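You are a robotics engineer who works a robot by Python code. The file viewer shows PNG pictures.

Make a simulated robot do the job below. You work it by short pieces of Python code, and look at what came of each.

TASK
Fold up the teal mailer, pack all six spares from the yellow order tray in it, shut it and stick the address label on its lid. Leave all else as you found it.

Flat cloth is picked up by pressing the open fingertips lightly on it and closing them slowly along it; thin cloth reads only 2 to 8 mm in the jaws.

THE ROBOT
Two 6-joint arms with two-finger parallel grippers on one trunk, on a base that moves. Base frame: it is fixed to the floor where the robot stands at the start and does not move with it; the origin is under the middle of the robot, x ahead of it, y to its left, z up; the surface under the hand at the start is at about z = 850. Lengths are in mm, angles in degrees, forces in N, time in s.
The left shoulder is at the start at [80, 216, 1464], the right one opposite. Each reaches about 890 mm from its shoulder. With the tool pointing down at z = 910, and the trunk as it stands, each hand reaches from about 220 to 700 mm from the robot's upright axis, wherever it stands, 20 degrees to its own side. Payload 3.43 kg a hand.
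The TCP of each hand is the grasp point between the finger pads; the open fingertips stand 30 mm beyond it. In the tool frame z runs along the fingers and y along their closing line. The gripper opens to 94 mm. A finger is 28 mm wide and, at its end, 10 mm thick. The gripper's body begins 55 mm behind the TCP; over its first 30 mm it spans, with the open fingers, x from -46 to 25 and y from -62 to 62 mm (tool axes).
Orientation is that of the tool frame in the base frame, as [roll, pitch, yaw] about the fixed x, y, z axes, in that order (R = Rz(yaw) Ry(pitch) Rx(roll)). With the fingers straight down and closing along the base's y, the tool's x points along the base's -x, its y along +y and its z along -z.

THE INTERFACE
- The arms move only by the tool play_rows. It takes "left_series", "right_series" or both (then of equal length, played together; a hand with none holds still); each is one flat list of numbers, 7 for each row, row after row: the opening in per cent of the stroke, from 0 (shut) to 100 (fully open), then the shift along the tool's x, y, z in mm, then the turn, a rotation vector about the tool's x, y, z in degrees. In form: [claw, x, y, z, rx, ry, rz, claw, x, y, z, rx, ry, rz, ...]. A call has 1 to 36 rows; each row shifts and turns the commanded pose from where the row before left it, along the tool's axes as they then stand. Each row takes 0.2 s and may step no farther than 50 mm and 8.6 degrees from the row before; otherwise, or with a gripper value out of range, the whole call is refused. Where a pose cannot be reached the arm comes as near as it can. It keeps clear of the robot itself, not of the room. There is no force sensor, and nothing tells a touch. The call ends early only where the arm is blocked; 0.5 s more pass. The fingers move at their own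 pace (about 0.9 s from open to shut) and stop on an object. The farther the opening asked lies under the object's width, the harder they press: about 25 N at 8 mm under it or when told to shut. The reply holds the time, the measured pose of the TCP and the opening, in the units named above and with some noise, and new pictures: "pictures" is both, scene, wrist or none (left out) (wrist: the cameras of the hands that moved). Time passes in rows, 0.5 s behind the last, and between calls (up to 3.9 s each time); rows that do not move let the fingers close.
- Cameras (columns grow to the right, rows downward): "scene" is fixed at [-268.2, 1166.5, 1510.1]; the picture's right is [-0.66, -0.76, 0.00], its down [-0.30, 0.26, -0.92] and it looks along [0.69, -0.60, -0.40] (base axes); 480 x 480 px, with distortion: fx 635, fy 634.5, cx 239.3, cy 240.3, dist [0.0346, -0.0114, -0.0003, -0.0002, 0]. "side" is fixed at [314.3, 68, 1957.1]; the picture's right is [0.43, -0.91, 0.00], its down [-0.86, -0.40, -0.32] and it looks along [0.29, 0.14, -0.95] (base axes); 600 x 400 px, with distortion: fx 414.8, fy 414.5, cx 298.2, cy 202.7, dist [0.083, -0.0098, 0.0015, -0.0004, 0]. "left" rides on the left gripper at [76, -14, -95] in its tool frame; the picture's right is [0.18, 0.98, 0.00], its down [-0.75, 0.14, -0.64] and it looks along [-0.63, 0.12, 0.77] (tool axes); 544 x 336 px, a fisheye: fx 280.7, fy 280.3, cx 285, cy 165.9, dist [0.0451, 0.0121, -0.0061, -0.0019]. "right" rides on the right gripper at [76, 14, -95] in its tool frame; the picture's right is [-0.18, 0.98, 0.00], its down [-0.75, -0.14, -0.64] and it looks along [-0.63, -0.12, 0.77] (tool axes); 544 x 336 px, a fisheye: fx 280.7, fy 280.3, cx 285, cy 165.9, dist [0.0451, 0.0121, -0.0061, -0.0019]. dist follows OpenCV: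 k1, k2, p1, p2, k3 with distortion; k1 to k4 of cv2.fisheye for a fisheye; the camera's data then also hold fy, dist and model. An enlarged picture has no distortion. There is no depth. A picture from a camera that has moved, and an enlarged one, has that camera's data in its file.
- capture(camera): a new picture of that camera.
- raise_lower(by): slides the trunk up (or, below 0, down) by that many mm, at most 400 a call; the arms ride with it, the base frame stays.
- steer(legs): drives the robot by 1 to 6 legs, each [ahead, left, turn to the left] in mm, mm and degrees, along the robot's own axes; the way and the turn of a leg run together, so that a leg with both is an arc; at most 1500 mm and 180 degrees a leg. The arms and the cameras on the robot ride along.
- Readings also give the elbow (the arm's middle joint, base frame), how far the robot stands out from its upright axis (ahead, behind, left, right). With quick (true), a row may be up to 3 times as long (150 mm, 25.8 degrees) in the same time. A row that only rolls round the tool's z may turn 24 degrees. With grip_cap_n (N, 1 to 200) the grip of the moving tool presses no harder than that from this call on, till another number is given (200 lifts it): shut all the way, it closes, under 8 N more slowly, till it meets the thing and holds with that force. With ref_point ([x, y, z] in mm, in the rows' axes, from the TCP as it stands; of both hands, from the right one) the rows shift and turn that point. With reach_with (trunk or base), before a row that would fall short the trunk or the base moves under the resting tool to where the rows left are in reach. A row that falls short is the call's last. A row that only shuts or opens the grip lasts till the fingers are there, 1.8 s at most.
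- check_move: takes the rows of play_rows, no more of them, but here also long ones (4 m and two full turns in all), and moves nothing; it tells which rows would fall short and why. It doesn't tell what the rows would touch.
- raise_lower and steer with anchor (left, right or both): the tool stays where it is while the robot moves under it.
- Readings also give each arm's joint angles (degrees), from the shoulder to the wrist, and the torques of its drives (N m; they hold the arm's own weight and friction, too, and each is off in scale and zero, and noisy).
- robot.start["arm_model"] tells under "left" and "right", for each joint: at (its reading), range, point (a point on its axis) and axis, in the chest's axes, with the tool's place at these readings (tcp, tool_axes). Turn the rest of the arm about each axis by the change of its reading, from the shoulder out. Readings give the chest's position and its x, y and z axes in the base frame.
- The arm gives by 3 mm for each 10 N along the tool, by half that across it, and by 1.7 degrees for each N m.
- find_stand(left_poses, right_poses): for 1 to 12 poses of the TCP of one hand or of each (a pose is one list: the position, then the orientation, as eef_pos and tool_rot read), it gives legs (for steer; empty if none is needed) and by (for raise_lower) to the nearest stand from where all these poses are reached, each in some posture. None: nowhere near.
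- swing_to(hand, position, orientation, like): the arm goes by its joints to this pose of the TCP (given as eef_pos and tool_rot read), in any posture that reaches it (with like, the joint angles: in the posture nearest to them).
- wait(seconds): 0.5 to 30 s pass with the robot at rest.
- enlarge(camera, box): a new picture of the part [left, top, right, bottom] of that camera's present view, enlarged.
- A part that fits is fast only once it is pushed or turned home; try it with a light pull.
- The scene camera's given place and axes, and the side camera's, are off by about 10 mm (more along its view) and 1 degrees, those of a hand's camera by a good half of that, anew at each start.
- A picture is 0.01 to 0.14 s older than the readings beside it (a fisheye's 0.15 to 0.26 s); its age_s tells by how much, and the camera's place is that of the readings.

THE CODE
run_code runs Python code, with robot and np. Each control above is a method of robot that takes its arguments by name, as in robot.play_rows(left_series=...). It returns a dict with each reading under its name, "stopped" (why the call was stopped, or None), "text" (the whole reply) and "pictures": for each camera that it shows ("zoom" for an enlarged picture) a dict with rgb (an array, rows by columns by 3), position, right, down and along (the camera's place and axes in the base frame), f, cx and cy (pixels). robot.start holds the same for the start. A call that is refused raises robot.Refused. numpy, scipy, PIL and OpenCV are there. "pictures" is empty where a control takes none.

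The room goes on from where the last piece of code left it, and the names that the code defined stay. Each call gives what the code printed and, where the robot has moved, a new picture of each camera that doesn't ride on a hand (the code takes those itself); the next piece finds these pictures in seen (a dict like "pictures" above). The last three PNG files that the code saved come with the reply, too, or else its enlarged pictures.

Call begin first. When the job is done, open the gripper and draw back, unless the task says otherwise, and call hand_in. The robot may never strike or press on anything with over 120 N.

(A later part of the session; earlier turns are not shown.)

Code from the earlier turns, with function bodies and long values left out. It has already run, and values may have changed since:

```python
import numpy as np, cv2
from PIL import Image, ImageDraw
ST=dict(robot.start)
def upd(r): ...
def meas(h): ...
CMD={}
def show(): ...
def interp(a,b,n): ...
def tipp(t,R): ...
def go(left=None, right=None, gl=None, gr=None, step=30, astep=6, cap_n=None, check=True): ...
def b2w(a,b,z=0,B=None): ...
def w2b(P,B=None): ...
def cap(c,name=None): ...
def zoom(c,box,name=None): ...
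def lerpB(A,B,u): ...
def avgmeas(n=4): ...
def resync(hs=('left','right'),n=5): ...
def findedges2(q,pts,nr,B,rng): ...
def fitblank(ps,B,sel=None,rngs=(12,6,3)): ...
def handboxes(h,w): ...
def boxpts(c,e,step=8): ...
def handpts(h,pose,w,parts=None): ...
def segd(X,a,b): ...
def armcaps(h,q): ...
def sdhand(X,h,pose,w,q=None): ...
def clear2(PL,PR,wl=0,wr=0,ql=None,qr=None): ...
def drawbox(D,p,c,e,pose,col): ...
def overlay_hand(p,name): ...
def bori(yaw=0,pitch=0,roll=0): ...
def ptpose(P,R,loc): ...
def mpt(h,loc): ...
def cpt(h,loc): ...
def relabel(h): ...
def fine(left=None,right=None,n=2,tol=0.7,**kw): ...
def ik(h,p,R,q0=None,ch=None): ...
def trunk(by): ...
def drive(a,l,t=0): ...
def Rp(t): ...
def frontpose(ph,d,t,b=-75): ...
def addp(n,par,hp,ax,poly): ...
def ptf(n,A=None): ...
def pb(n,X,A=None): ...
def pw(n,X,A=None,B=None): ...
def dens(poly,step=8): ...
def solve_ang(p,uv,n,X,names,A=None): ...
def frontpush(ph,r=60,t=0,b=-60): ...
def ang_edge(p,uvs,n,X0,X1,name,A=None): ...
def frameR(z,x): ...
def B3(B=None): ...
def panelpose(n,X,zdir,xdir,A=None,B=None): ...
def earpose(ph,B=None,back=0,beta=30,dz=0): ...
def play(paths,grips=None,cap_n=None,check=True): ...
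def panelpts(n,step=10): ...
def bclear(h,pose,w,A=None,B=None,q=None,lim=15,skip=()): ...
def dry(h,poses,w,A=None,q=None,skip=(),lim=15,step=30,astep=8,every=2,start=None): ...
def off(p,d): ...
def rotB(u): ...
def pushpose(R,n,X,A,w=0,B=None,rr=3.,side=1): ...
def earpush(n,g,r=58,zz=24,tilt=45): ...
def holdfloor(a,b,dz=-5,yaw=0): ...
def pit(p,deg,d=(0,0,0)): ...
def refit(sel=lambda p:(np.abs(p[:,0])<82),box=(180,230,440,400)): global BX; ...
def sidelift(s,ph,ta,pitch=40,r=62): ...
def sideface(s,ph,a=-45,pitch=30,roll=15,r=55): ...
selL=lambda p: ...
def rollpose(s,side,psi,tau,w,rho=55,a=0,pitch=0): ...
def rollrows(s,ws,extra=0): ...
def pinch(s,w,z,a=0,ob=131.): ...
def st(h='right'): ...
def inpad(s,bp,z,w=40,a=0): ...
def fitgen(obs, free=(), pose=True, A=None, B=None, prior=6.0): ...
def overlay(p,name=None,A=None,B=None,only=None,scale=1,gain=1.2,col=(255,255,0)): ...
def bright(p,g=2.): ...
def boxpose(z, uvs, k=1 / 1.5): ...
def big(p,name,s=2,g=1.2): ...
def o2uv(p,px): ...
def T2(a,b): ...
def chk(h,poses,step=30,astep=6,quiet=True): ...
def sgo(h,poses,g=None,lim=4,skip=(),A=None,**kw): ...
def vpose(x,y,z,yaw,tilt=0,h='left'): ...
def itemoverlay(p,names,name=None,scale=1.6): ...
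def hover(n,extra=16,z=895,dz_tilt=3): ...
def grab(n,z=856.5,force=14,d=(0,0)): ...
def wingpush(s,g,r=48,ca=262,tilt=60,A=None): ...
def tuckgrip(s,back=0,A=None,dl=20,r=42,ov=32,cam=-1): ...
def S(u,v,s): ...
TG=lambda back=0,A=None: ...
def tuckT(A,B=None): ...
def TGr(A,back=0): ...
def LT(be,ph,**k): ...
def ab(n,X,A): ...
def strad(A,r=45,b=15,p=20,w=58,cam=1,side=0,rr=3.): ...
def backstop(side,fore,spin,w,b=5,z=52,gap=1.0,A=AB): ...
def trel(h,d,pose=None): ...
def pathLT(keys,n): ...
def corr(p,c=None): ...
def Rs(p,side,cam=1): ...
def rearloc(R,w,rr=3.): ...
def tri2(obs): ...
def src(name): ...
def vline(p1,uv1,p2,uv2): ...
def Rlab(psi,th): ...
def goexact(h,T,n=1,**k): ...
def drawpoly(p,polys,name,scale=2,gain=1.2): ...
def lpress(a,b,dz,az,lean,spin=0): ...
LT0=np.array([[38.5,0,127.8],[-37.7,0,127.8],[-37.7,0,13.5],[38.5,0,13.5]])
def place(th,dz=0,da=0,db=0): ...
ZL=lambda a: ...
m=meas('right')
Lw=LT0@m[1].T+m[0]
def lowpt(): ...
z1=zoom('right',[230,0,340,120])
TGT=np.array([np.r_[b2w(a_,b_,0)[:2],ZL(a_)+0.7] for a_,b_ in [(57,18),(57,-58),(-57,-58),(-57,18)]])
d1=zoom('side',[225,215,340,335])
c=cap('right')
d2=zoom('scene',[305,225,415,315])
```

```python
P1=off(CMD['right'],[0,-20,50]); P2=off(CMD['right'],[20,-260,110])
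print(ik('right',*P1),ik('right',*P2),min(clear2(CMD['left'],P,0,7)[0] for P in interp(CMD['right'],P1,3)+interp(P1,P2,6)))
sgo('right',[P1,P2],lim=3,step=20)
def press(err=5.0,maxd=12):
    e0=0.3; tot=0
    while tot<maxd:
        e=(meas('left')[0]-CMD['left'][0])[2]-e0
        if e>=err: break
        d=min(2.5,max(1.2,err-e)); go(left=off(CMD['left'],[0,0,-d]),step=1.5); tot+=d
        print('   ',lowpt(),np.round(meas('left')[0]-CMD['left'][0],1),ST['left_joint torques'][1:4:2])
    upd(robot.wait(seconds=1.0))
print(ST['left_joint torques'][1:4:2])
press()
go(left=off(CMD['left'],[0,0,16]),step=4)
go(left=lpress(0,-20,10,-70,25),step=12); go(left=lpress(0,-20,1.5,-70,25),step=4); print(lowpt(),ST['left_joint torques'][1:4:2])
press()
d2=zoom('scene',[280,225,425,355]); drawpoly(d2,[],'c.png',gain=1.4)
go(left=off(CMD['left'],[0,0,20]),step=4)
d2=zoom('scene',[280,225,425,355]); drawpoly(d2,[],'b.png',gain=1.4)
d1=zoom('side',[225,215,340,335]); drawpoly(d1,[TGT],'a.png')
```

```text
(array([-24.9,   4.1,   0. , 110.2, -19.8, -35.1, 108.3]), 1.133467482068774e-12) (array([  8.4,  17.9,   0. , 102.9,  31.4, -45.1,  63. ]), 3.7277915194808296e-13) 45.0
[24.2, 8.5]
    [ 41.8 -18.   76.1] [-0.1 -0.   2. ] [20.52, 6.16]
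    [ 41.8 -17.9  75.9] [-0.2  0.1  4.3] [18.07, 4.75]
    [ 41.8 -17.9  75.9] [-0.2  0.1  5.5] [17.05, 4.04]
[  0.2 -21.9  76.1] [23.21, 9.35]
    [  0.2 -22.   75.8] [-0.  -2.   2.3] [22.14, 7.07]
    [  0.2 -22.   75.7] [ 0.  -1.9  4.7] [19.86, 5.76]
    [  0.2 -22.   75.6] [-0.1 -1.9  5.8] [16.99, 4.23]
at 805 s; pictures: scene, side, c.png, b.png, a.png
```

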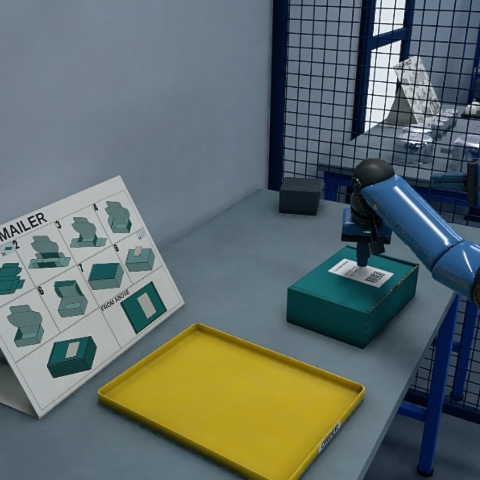

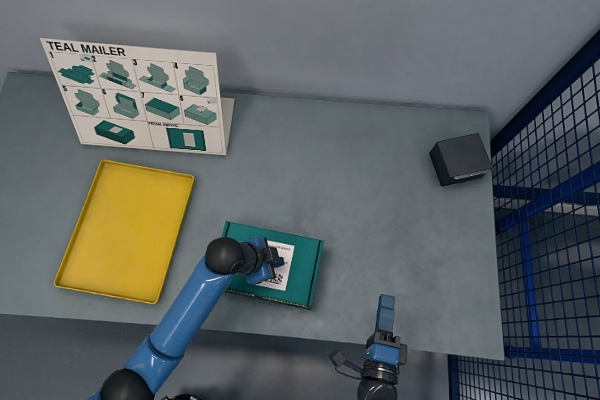

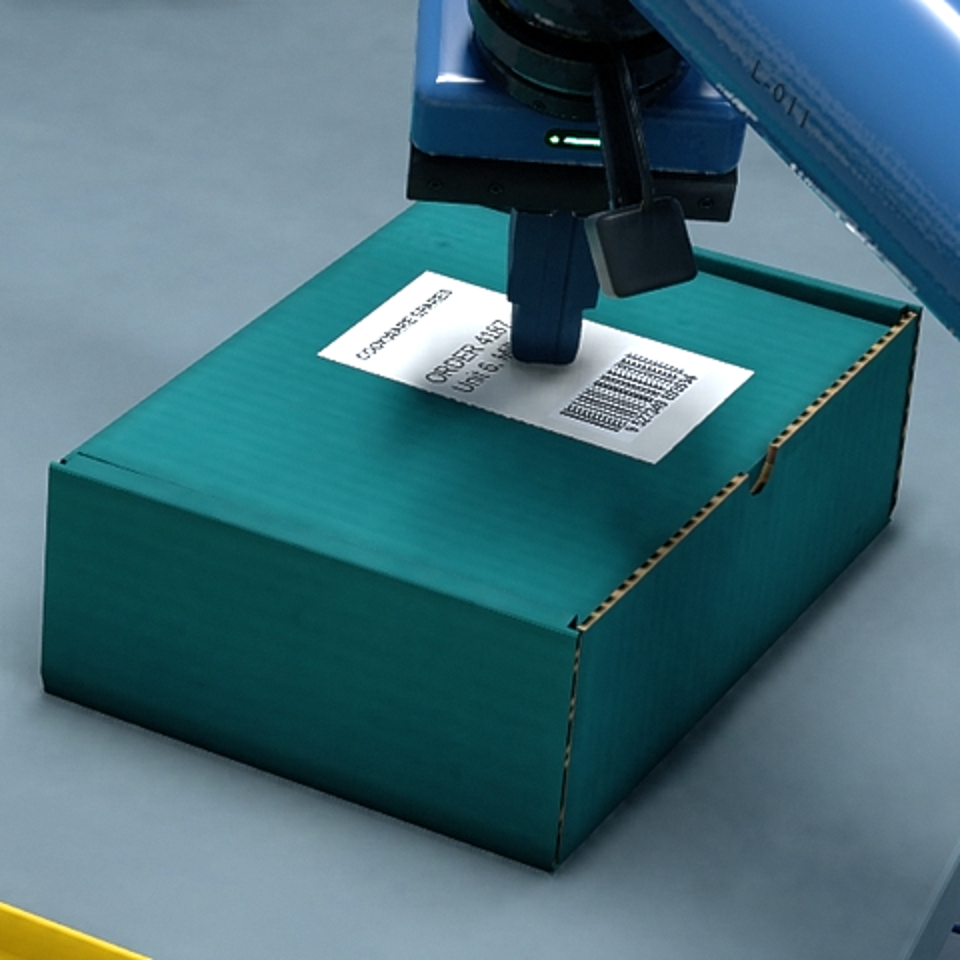

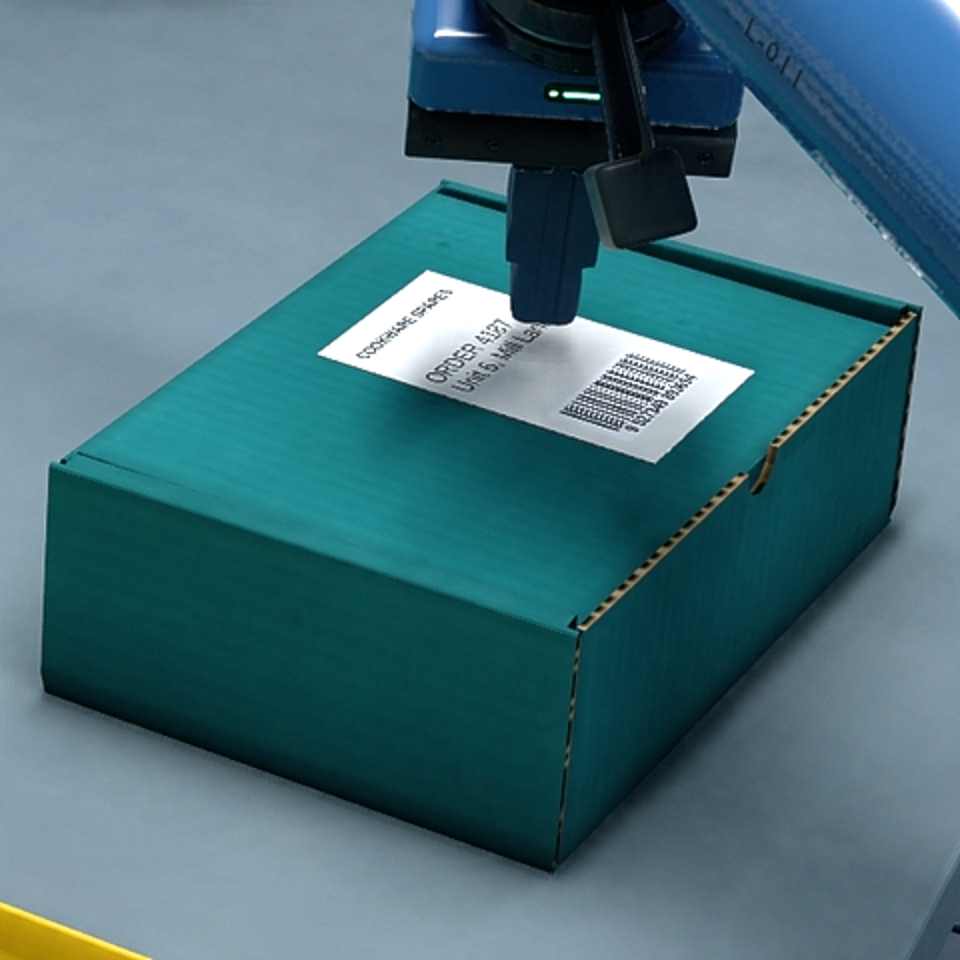

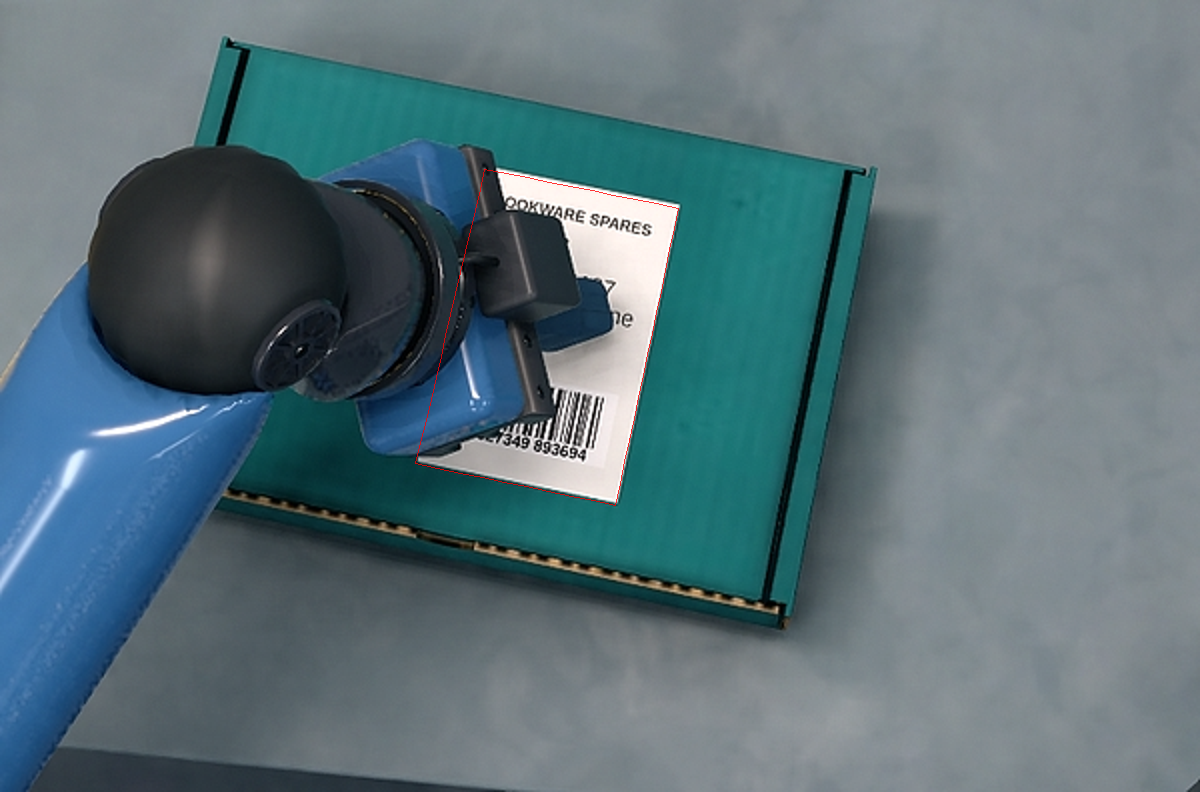

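```python
for a_,b_ in [(-42,-20),(-42,6),(-42,-46),(42,-46),(42,6)]:
    P=lambda dz: lpress(a_,b_,dz,-70,25)
    q_,e=ik('left',*P(-5)); 
    if e>1 or q_[3]<25: print('skip',a_,b_,e,q_); continue
    go(left=P(12),step=14); go(left=P(1.5),step=4)
    play({'left':[P(z) for z in (0,-1.5,-3,-4.5,-5,-5,-5,-5,-5,-5)]})
    print(a_,b_,lowpt(),np.round(meas('left')[0]-CMD['left'][0],1),ST['left_joint torques'][1:4:2])
    go(left=P(12),step=4)
go(left=lpress(0,30,40,-70,35),step=14)
dA=zoom('side',[225,215,340,335]); drawpoly(dA,[TGT],'a.png')
sA=zoom('scene',[305,235,415,315]); drawpoly(sA,[],'b.png',gain=1.3)
```

```text
-42 -20 [-41.3 -21.4  75.5] [ 0.5 -1.3  6.5] [16.91, 5.09]
-42 6 [-41.5   4.7  74.7] [ 0.4 -1.2  5.7] [15.33, 3.84]
-42 -46 [-41.  -47.1  74.9] [ 0.9 -1.1  5.9] [17.0, 5.35]
42 -46 [ 43.2 -47.7  76.8] [ 1.  -1.7  6.8] [18.3, 4.36]
42 6 [41.6  4.6 77. ] [-0.5 -1.2  7. ] [16.47, 3.63]
at 835 s; pictures: scene, side, a.png, b.png
```

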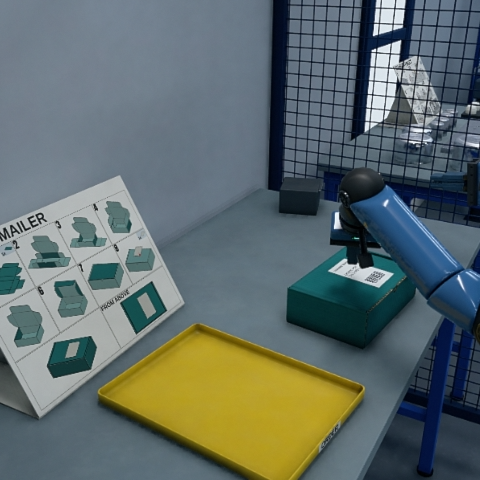

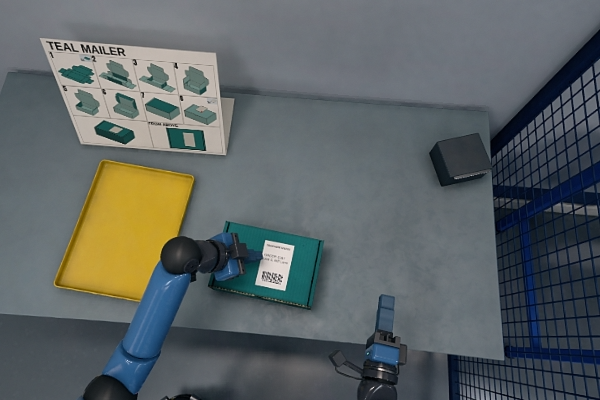

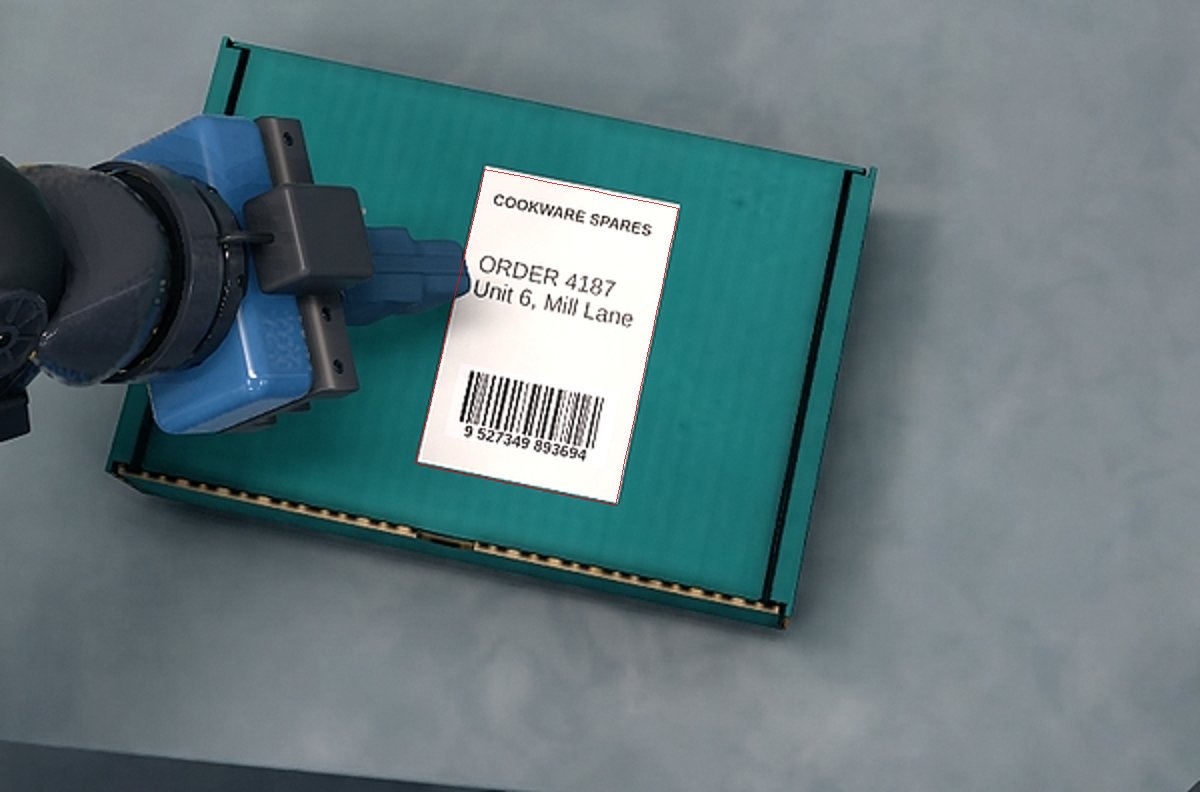

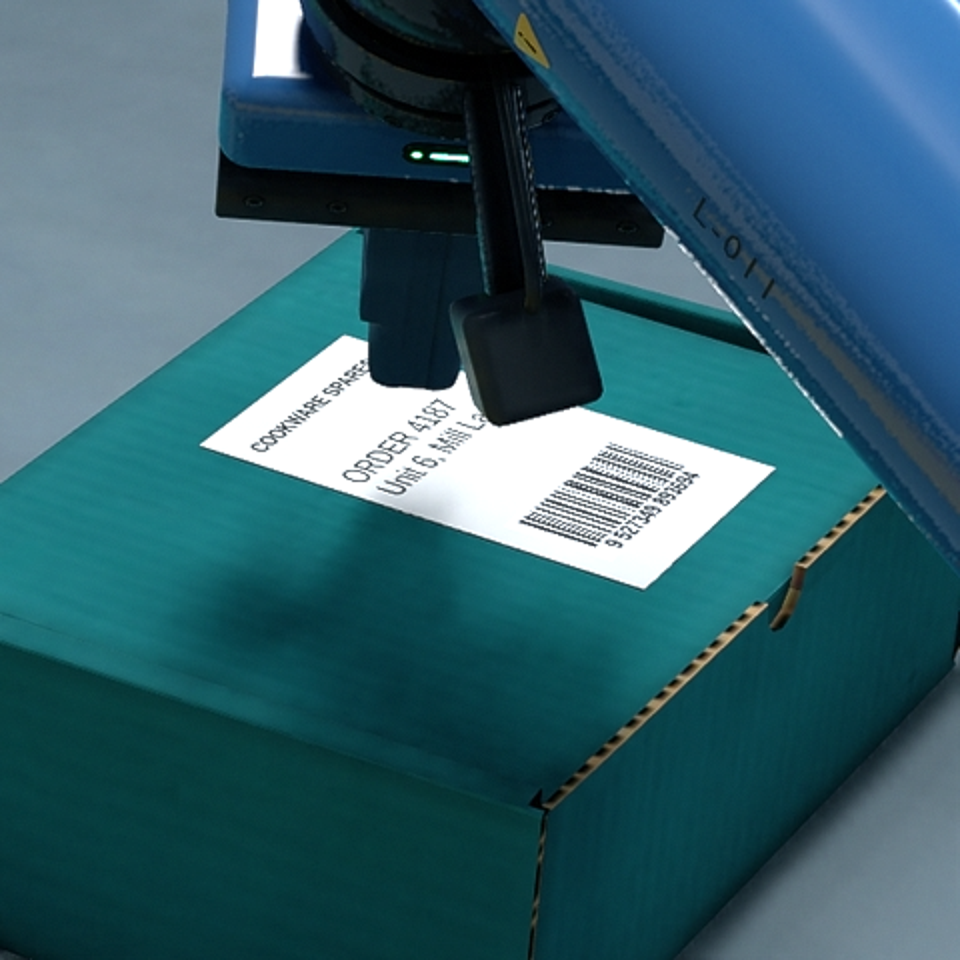

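```python
P=lambda dz,db=0: lpress(-25,-20+db,dz,-70,25)
go(left=P(12),step=14); go(left=P(1.5),step=4); go(left=P(-0.8),step=1)
print(lowpt(),np.round(meas('left')[0]-CMD['left'][0],1),ST['left_joint torques'][1:4:2])
play({'left':[P(-0.8,d) for d in np.arange(1,9.1,1)]})
print(lowpt(),np.round(meas('left')[0]-CMD['left'][0],1),ST['left_joint torques'][1:4:2])
go(left=P(12,7),step=3)
go(left=lpress(0,30,40,-70,35),step=14)
dB=zoom('side',[225,215,340,335]); drawpoly(dB,[TGT],'a.png')
def shift(a,b,box):
    x0,y0,x1,y1=[v//2 for v in box]; A_=a['rgb'][y0:y1,x0:x1].astype(np.float32).mean(2); B_=b['rgb'][y0:y1,x0:x1].astype(np.float32).mean(2)
    return np.round(cv2.phaseCorrelate(A_,B_,cv2.createHanningWindow(A_.shape[::-1],cv2.CV_32F))[0],2)
print('label far corner',shift(dA,dB,(600,150,740,290)),'label near corner',shift(dA,dB,(540,410,690,550)),'box front right',shift(dA,dB,(720,550,850,680)),'box back right',shift(dA,dB,(800,110,930,240)))
```

```text
[-22.7 -21.3  76. ] [ 2.1 -1.4  2.6] [18.29, 6.5]
[-24.2 -14.4  75.4] [ 0.4 -3.3  2. ] [20.05, 6.85]
label far corner [-0.3 -0.1] label near corner [0.3 0.2] box front right [-0.2 -0.1] box back right [-0.4  0.1]
at 843 s; pictures: scene, side, a.png
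```

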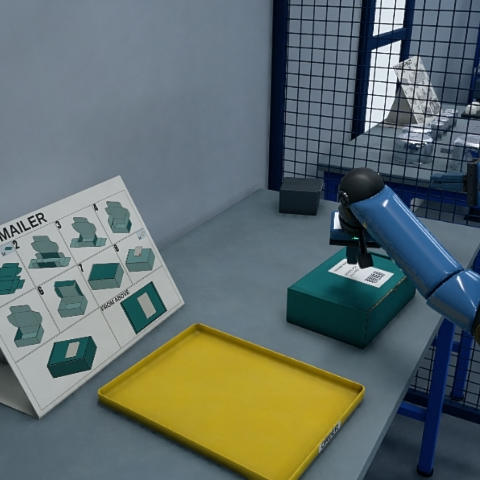

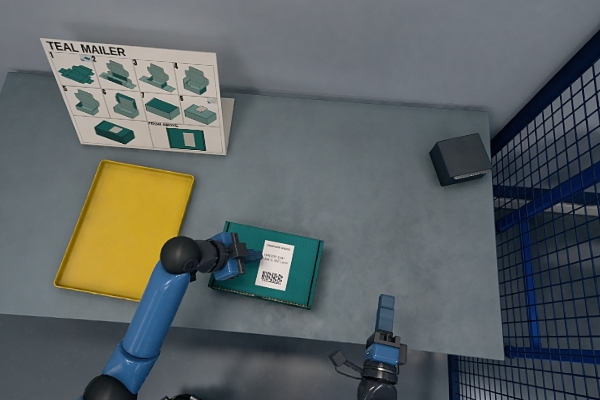

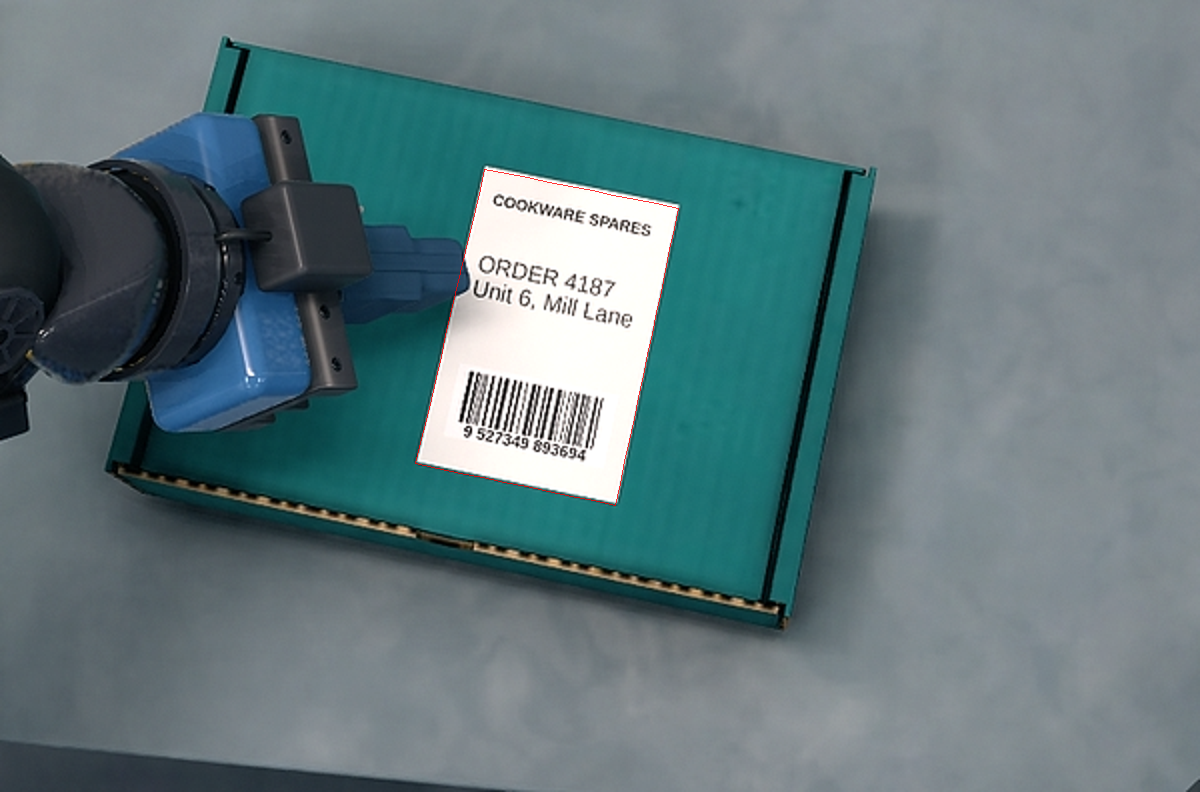

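```python
P=lambda dz: lpress(0,-19,dz,-70,25)
go(left=P(12),step=14); go(left=P(1.5),step=4)
play({'left':[P(z) for z in (0,-1.5,-3,-4.5,-6,-7.5,-8.5,-8.5,-8.5,-8.5,-8.5,-8.5,-8.5)]})
print(lowpt(),np.round(meas('left')[0]-CMD['left'][0],1),ST['left_joint torques'][1:4:2])
go(left=P(15),step=4)
Pa=off(P(15),[0,30,60]); Pb=tipp([470,330,1120],frameR([0.75,-0.25,-0.6],[-0.6,0.2,-0.8]))
print(ik('left',*Pa),ik('left',*Pb))
sgo('left',[Pa,Pb],lim=5,step=22)
Pr=off(CMD['right'],[-60,-60,30]); print(ik('right',*Pr))
sgo('right',[Pr],lim=10)
go(gl=100,gr=100)
upd(robot.wait(seconds=6))
show()
d1=zoom('side',[195,205,340,325]); drawpoly(d1,[],'a.png',gain=1.3)
d2=zoom('scene',[275,230,430,360]); drawpoly(d2,[],'b.png',gain=1.5)
# compare with the start pictures
s0=robot.start['pictures']; s1=cap('side'); c1=cap('scene')
W_=Image.new('RGB',(1200,880))
W_.paste(Image.fromarray(s0['side']['rgb']),(0,0)); W_.paste(Image.fromarray(s1['rgb']),(600,0))
W_.paste(Image.fromarray(s0['scene']['rgb']),(60,400)); W_.paste(Image.fromarray(c1['rgb']),(660,400)); W_.save('c.png')
```

```text
[  1.6 -20.   75.2] [ 1.5 -0.8  9.2] [12.14, 1.25]
(array([  -8.2,   46. ,    0. ,   76.4,   16.8, -102.7,  -35.3]), 3.333814791418432e-13) (array([  14.4,   23.1,    0. ,  132.8,   10.6, -103.6,   -5.4]), 1.172050946651991e-13)
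(array([ 19.5,  17.7,   0. , 109.6,  40.7, -55.6,  58.3]), 2.83143664657516e-13)
left tcp [ 448.3  334.6 1137.8] tip [ 470.9  327.1 1119.7] err [ 0.9 -3.  -0.3] rerr [ 0.2 -0.1 -0. ] w 94.0 q [  13.9   23.3    0.   132.3   10.2 -103.3   -5.5]
right tcp [ 336.  -270.1 1100.8] tip [ 365.4 -273.4 1096.2] err [ 1.9  2.8 -2. ] rerr [-0.  -0.2  0. ] w 93.6 q [ 19.1  17.5   0.  109.3  40.8 -55.   58.1]
chest [-194.   245.9 1306. ] t 862.4 stopped None
at 862 s; pictures: scene, side, a.png, b.png, c.png
```

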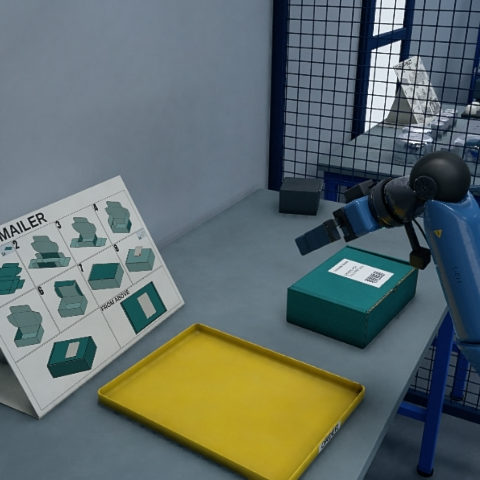

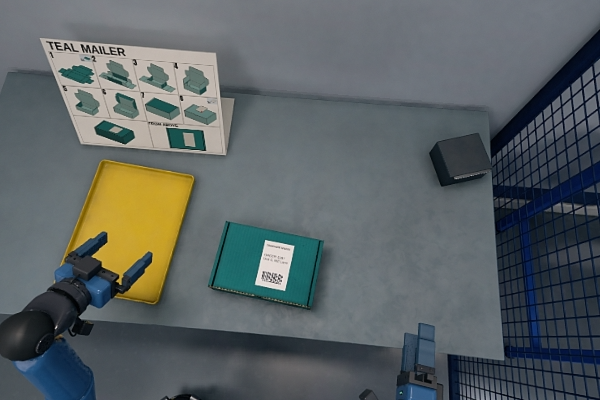

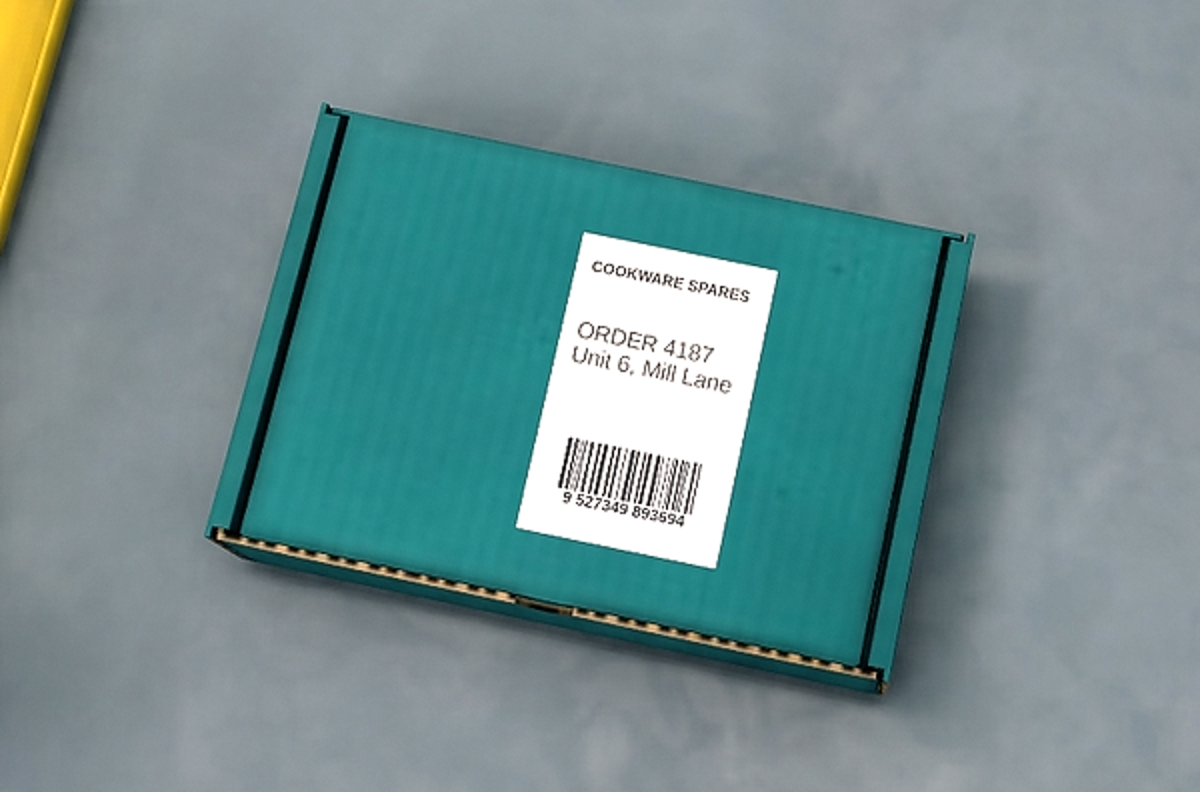

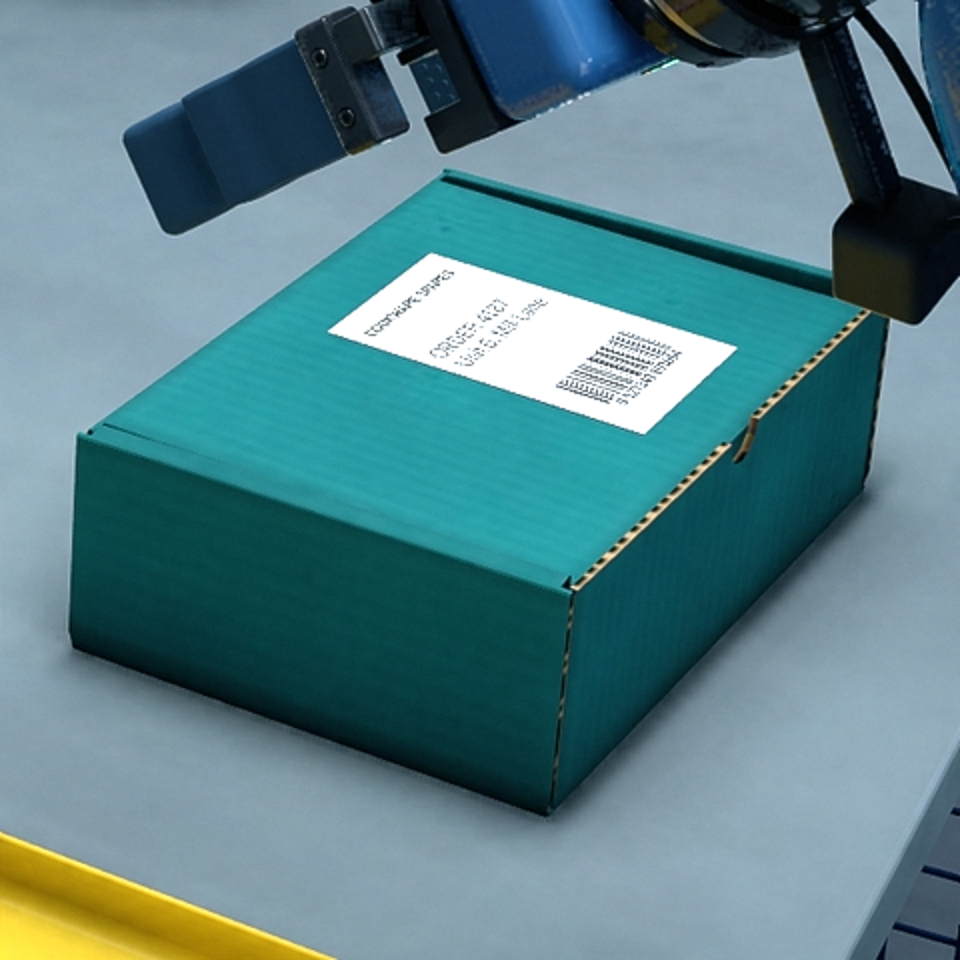

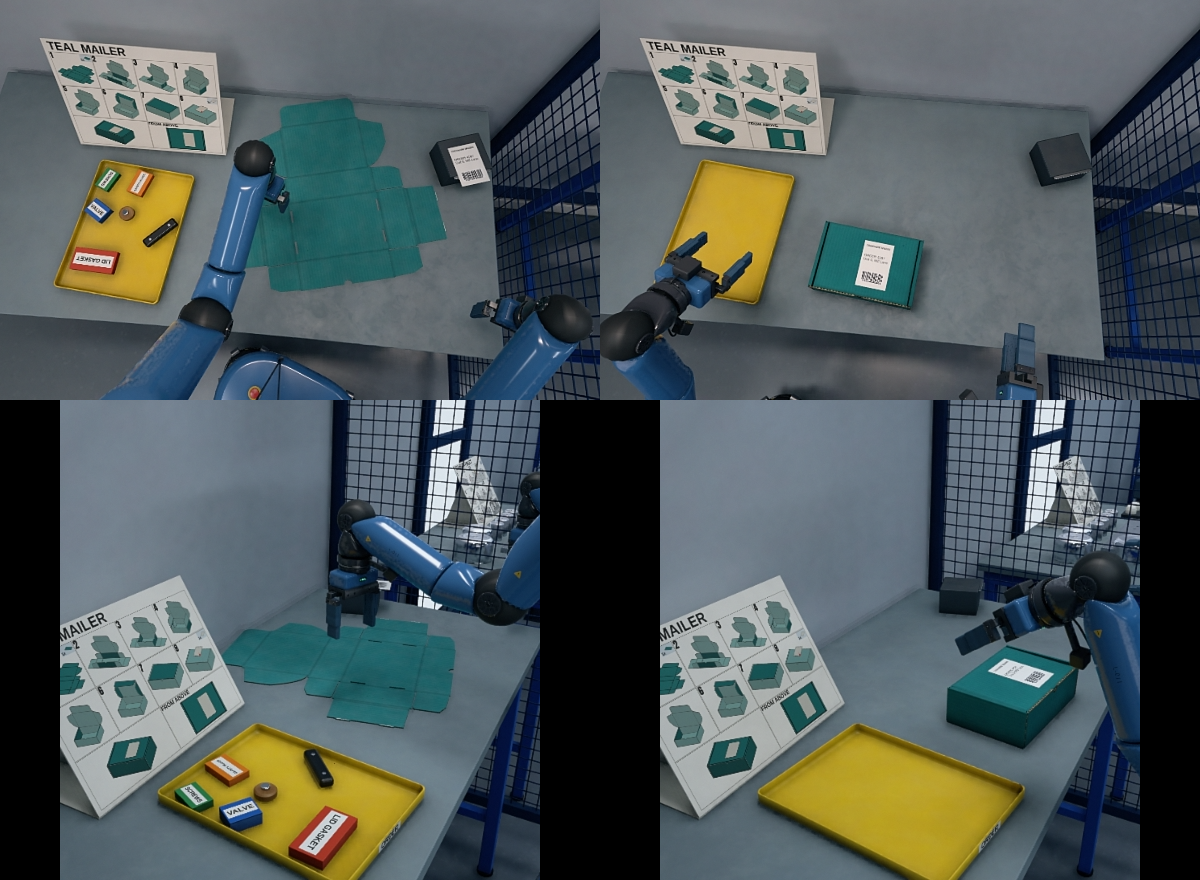

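Request:
hand_in()

```text
Handed in.
```

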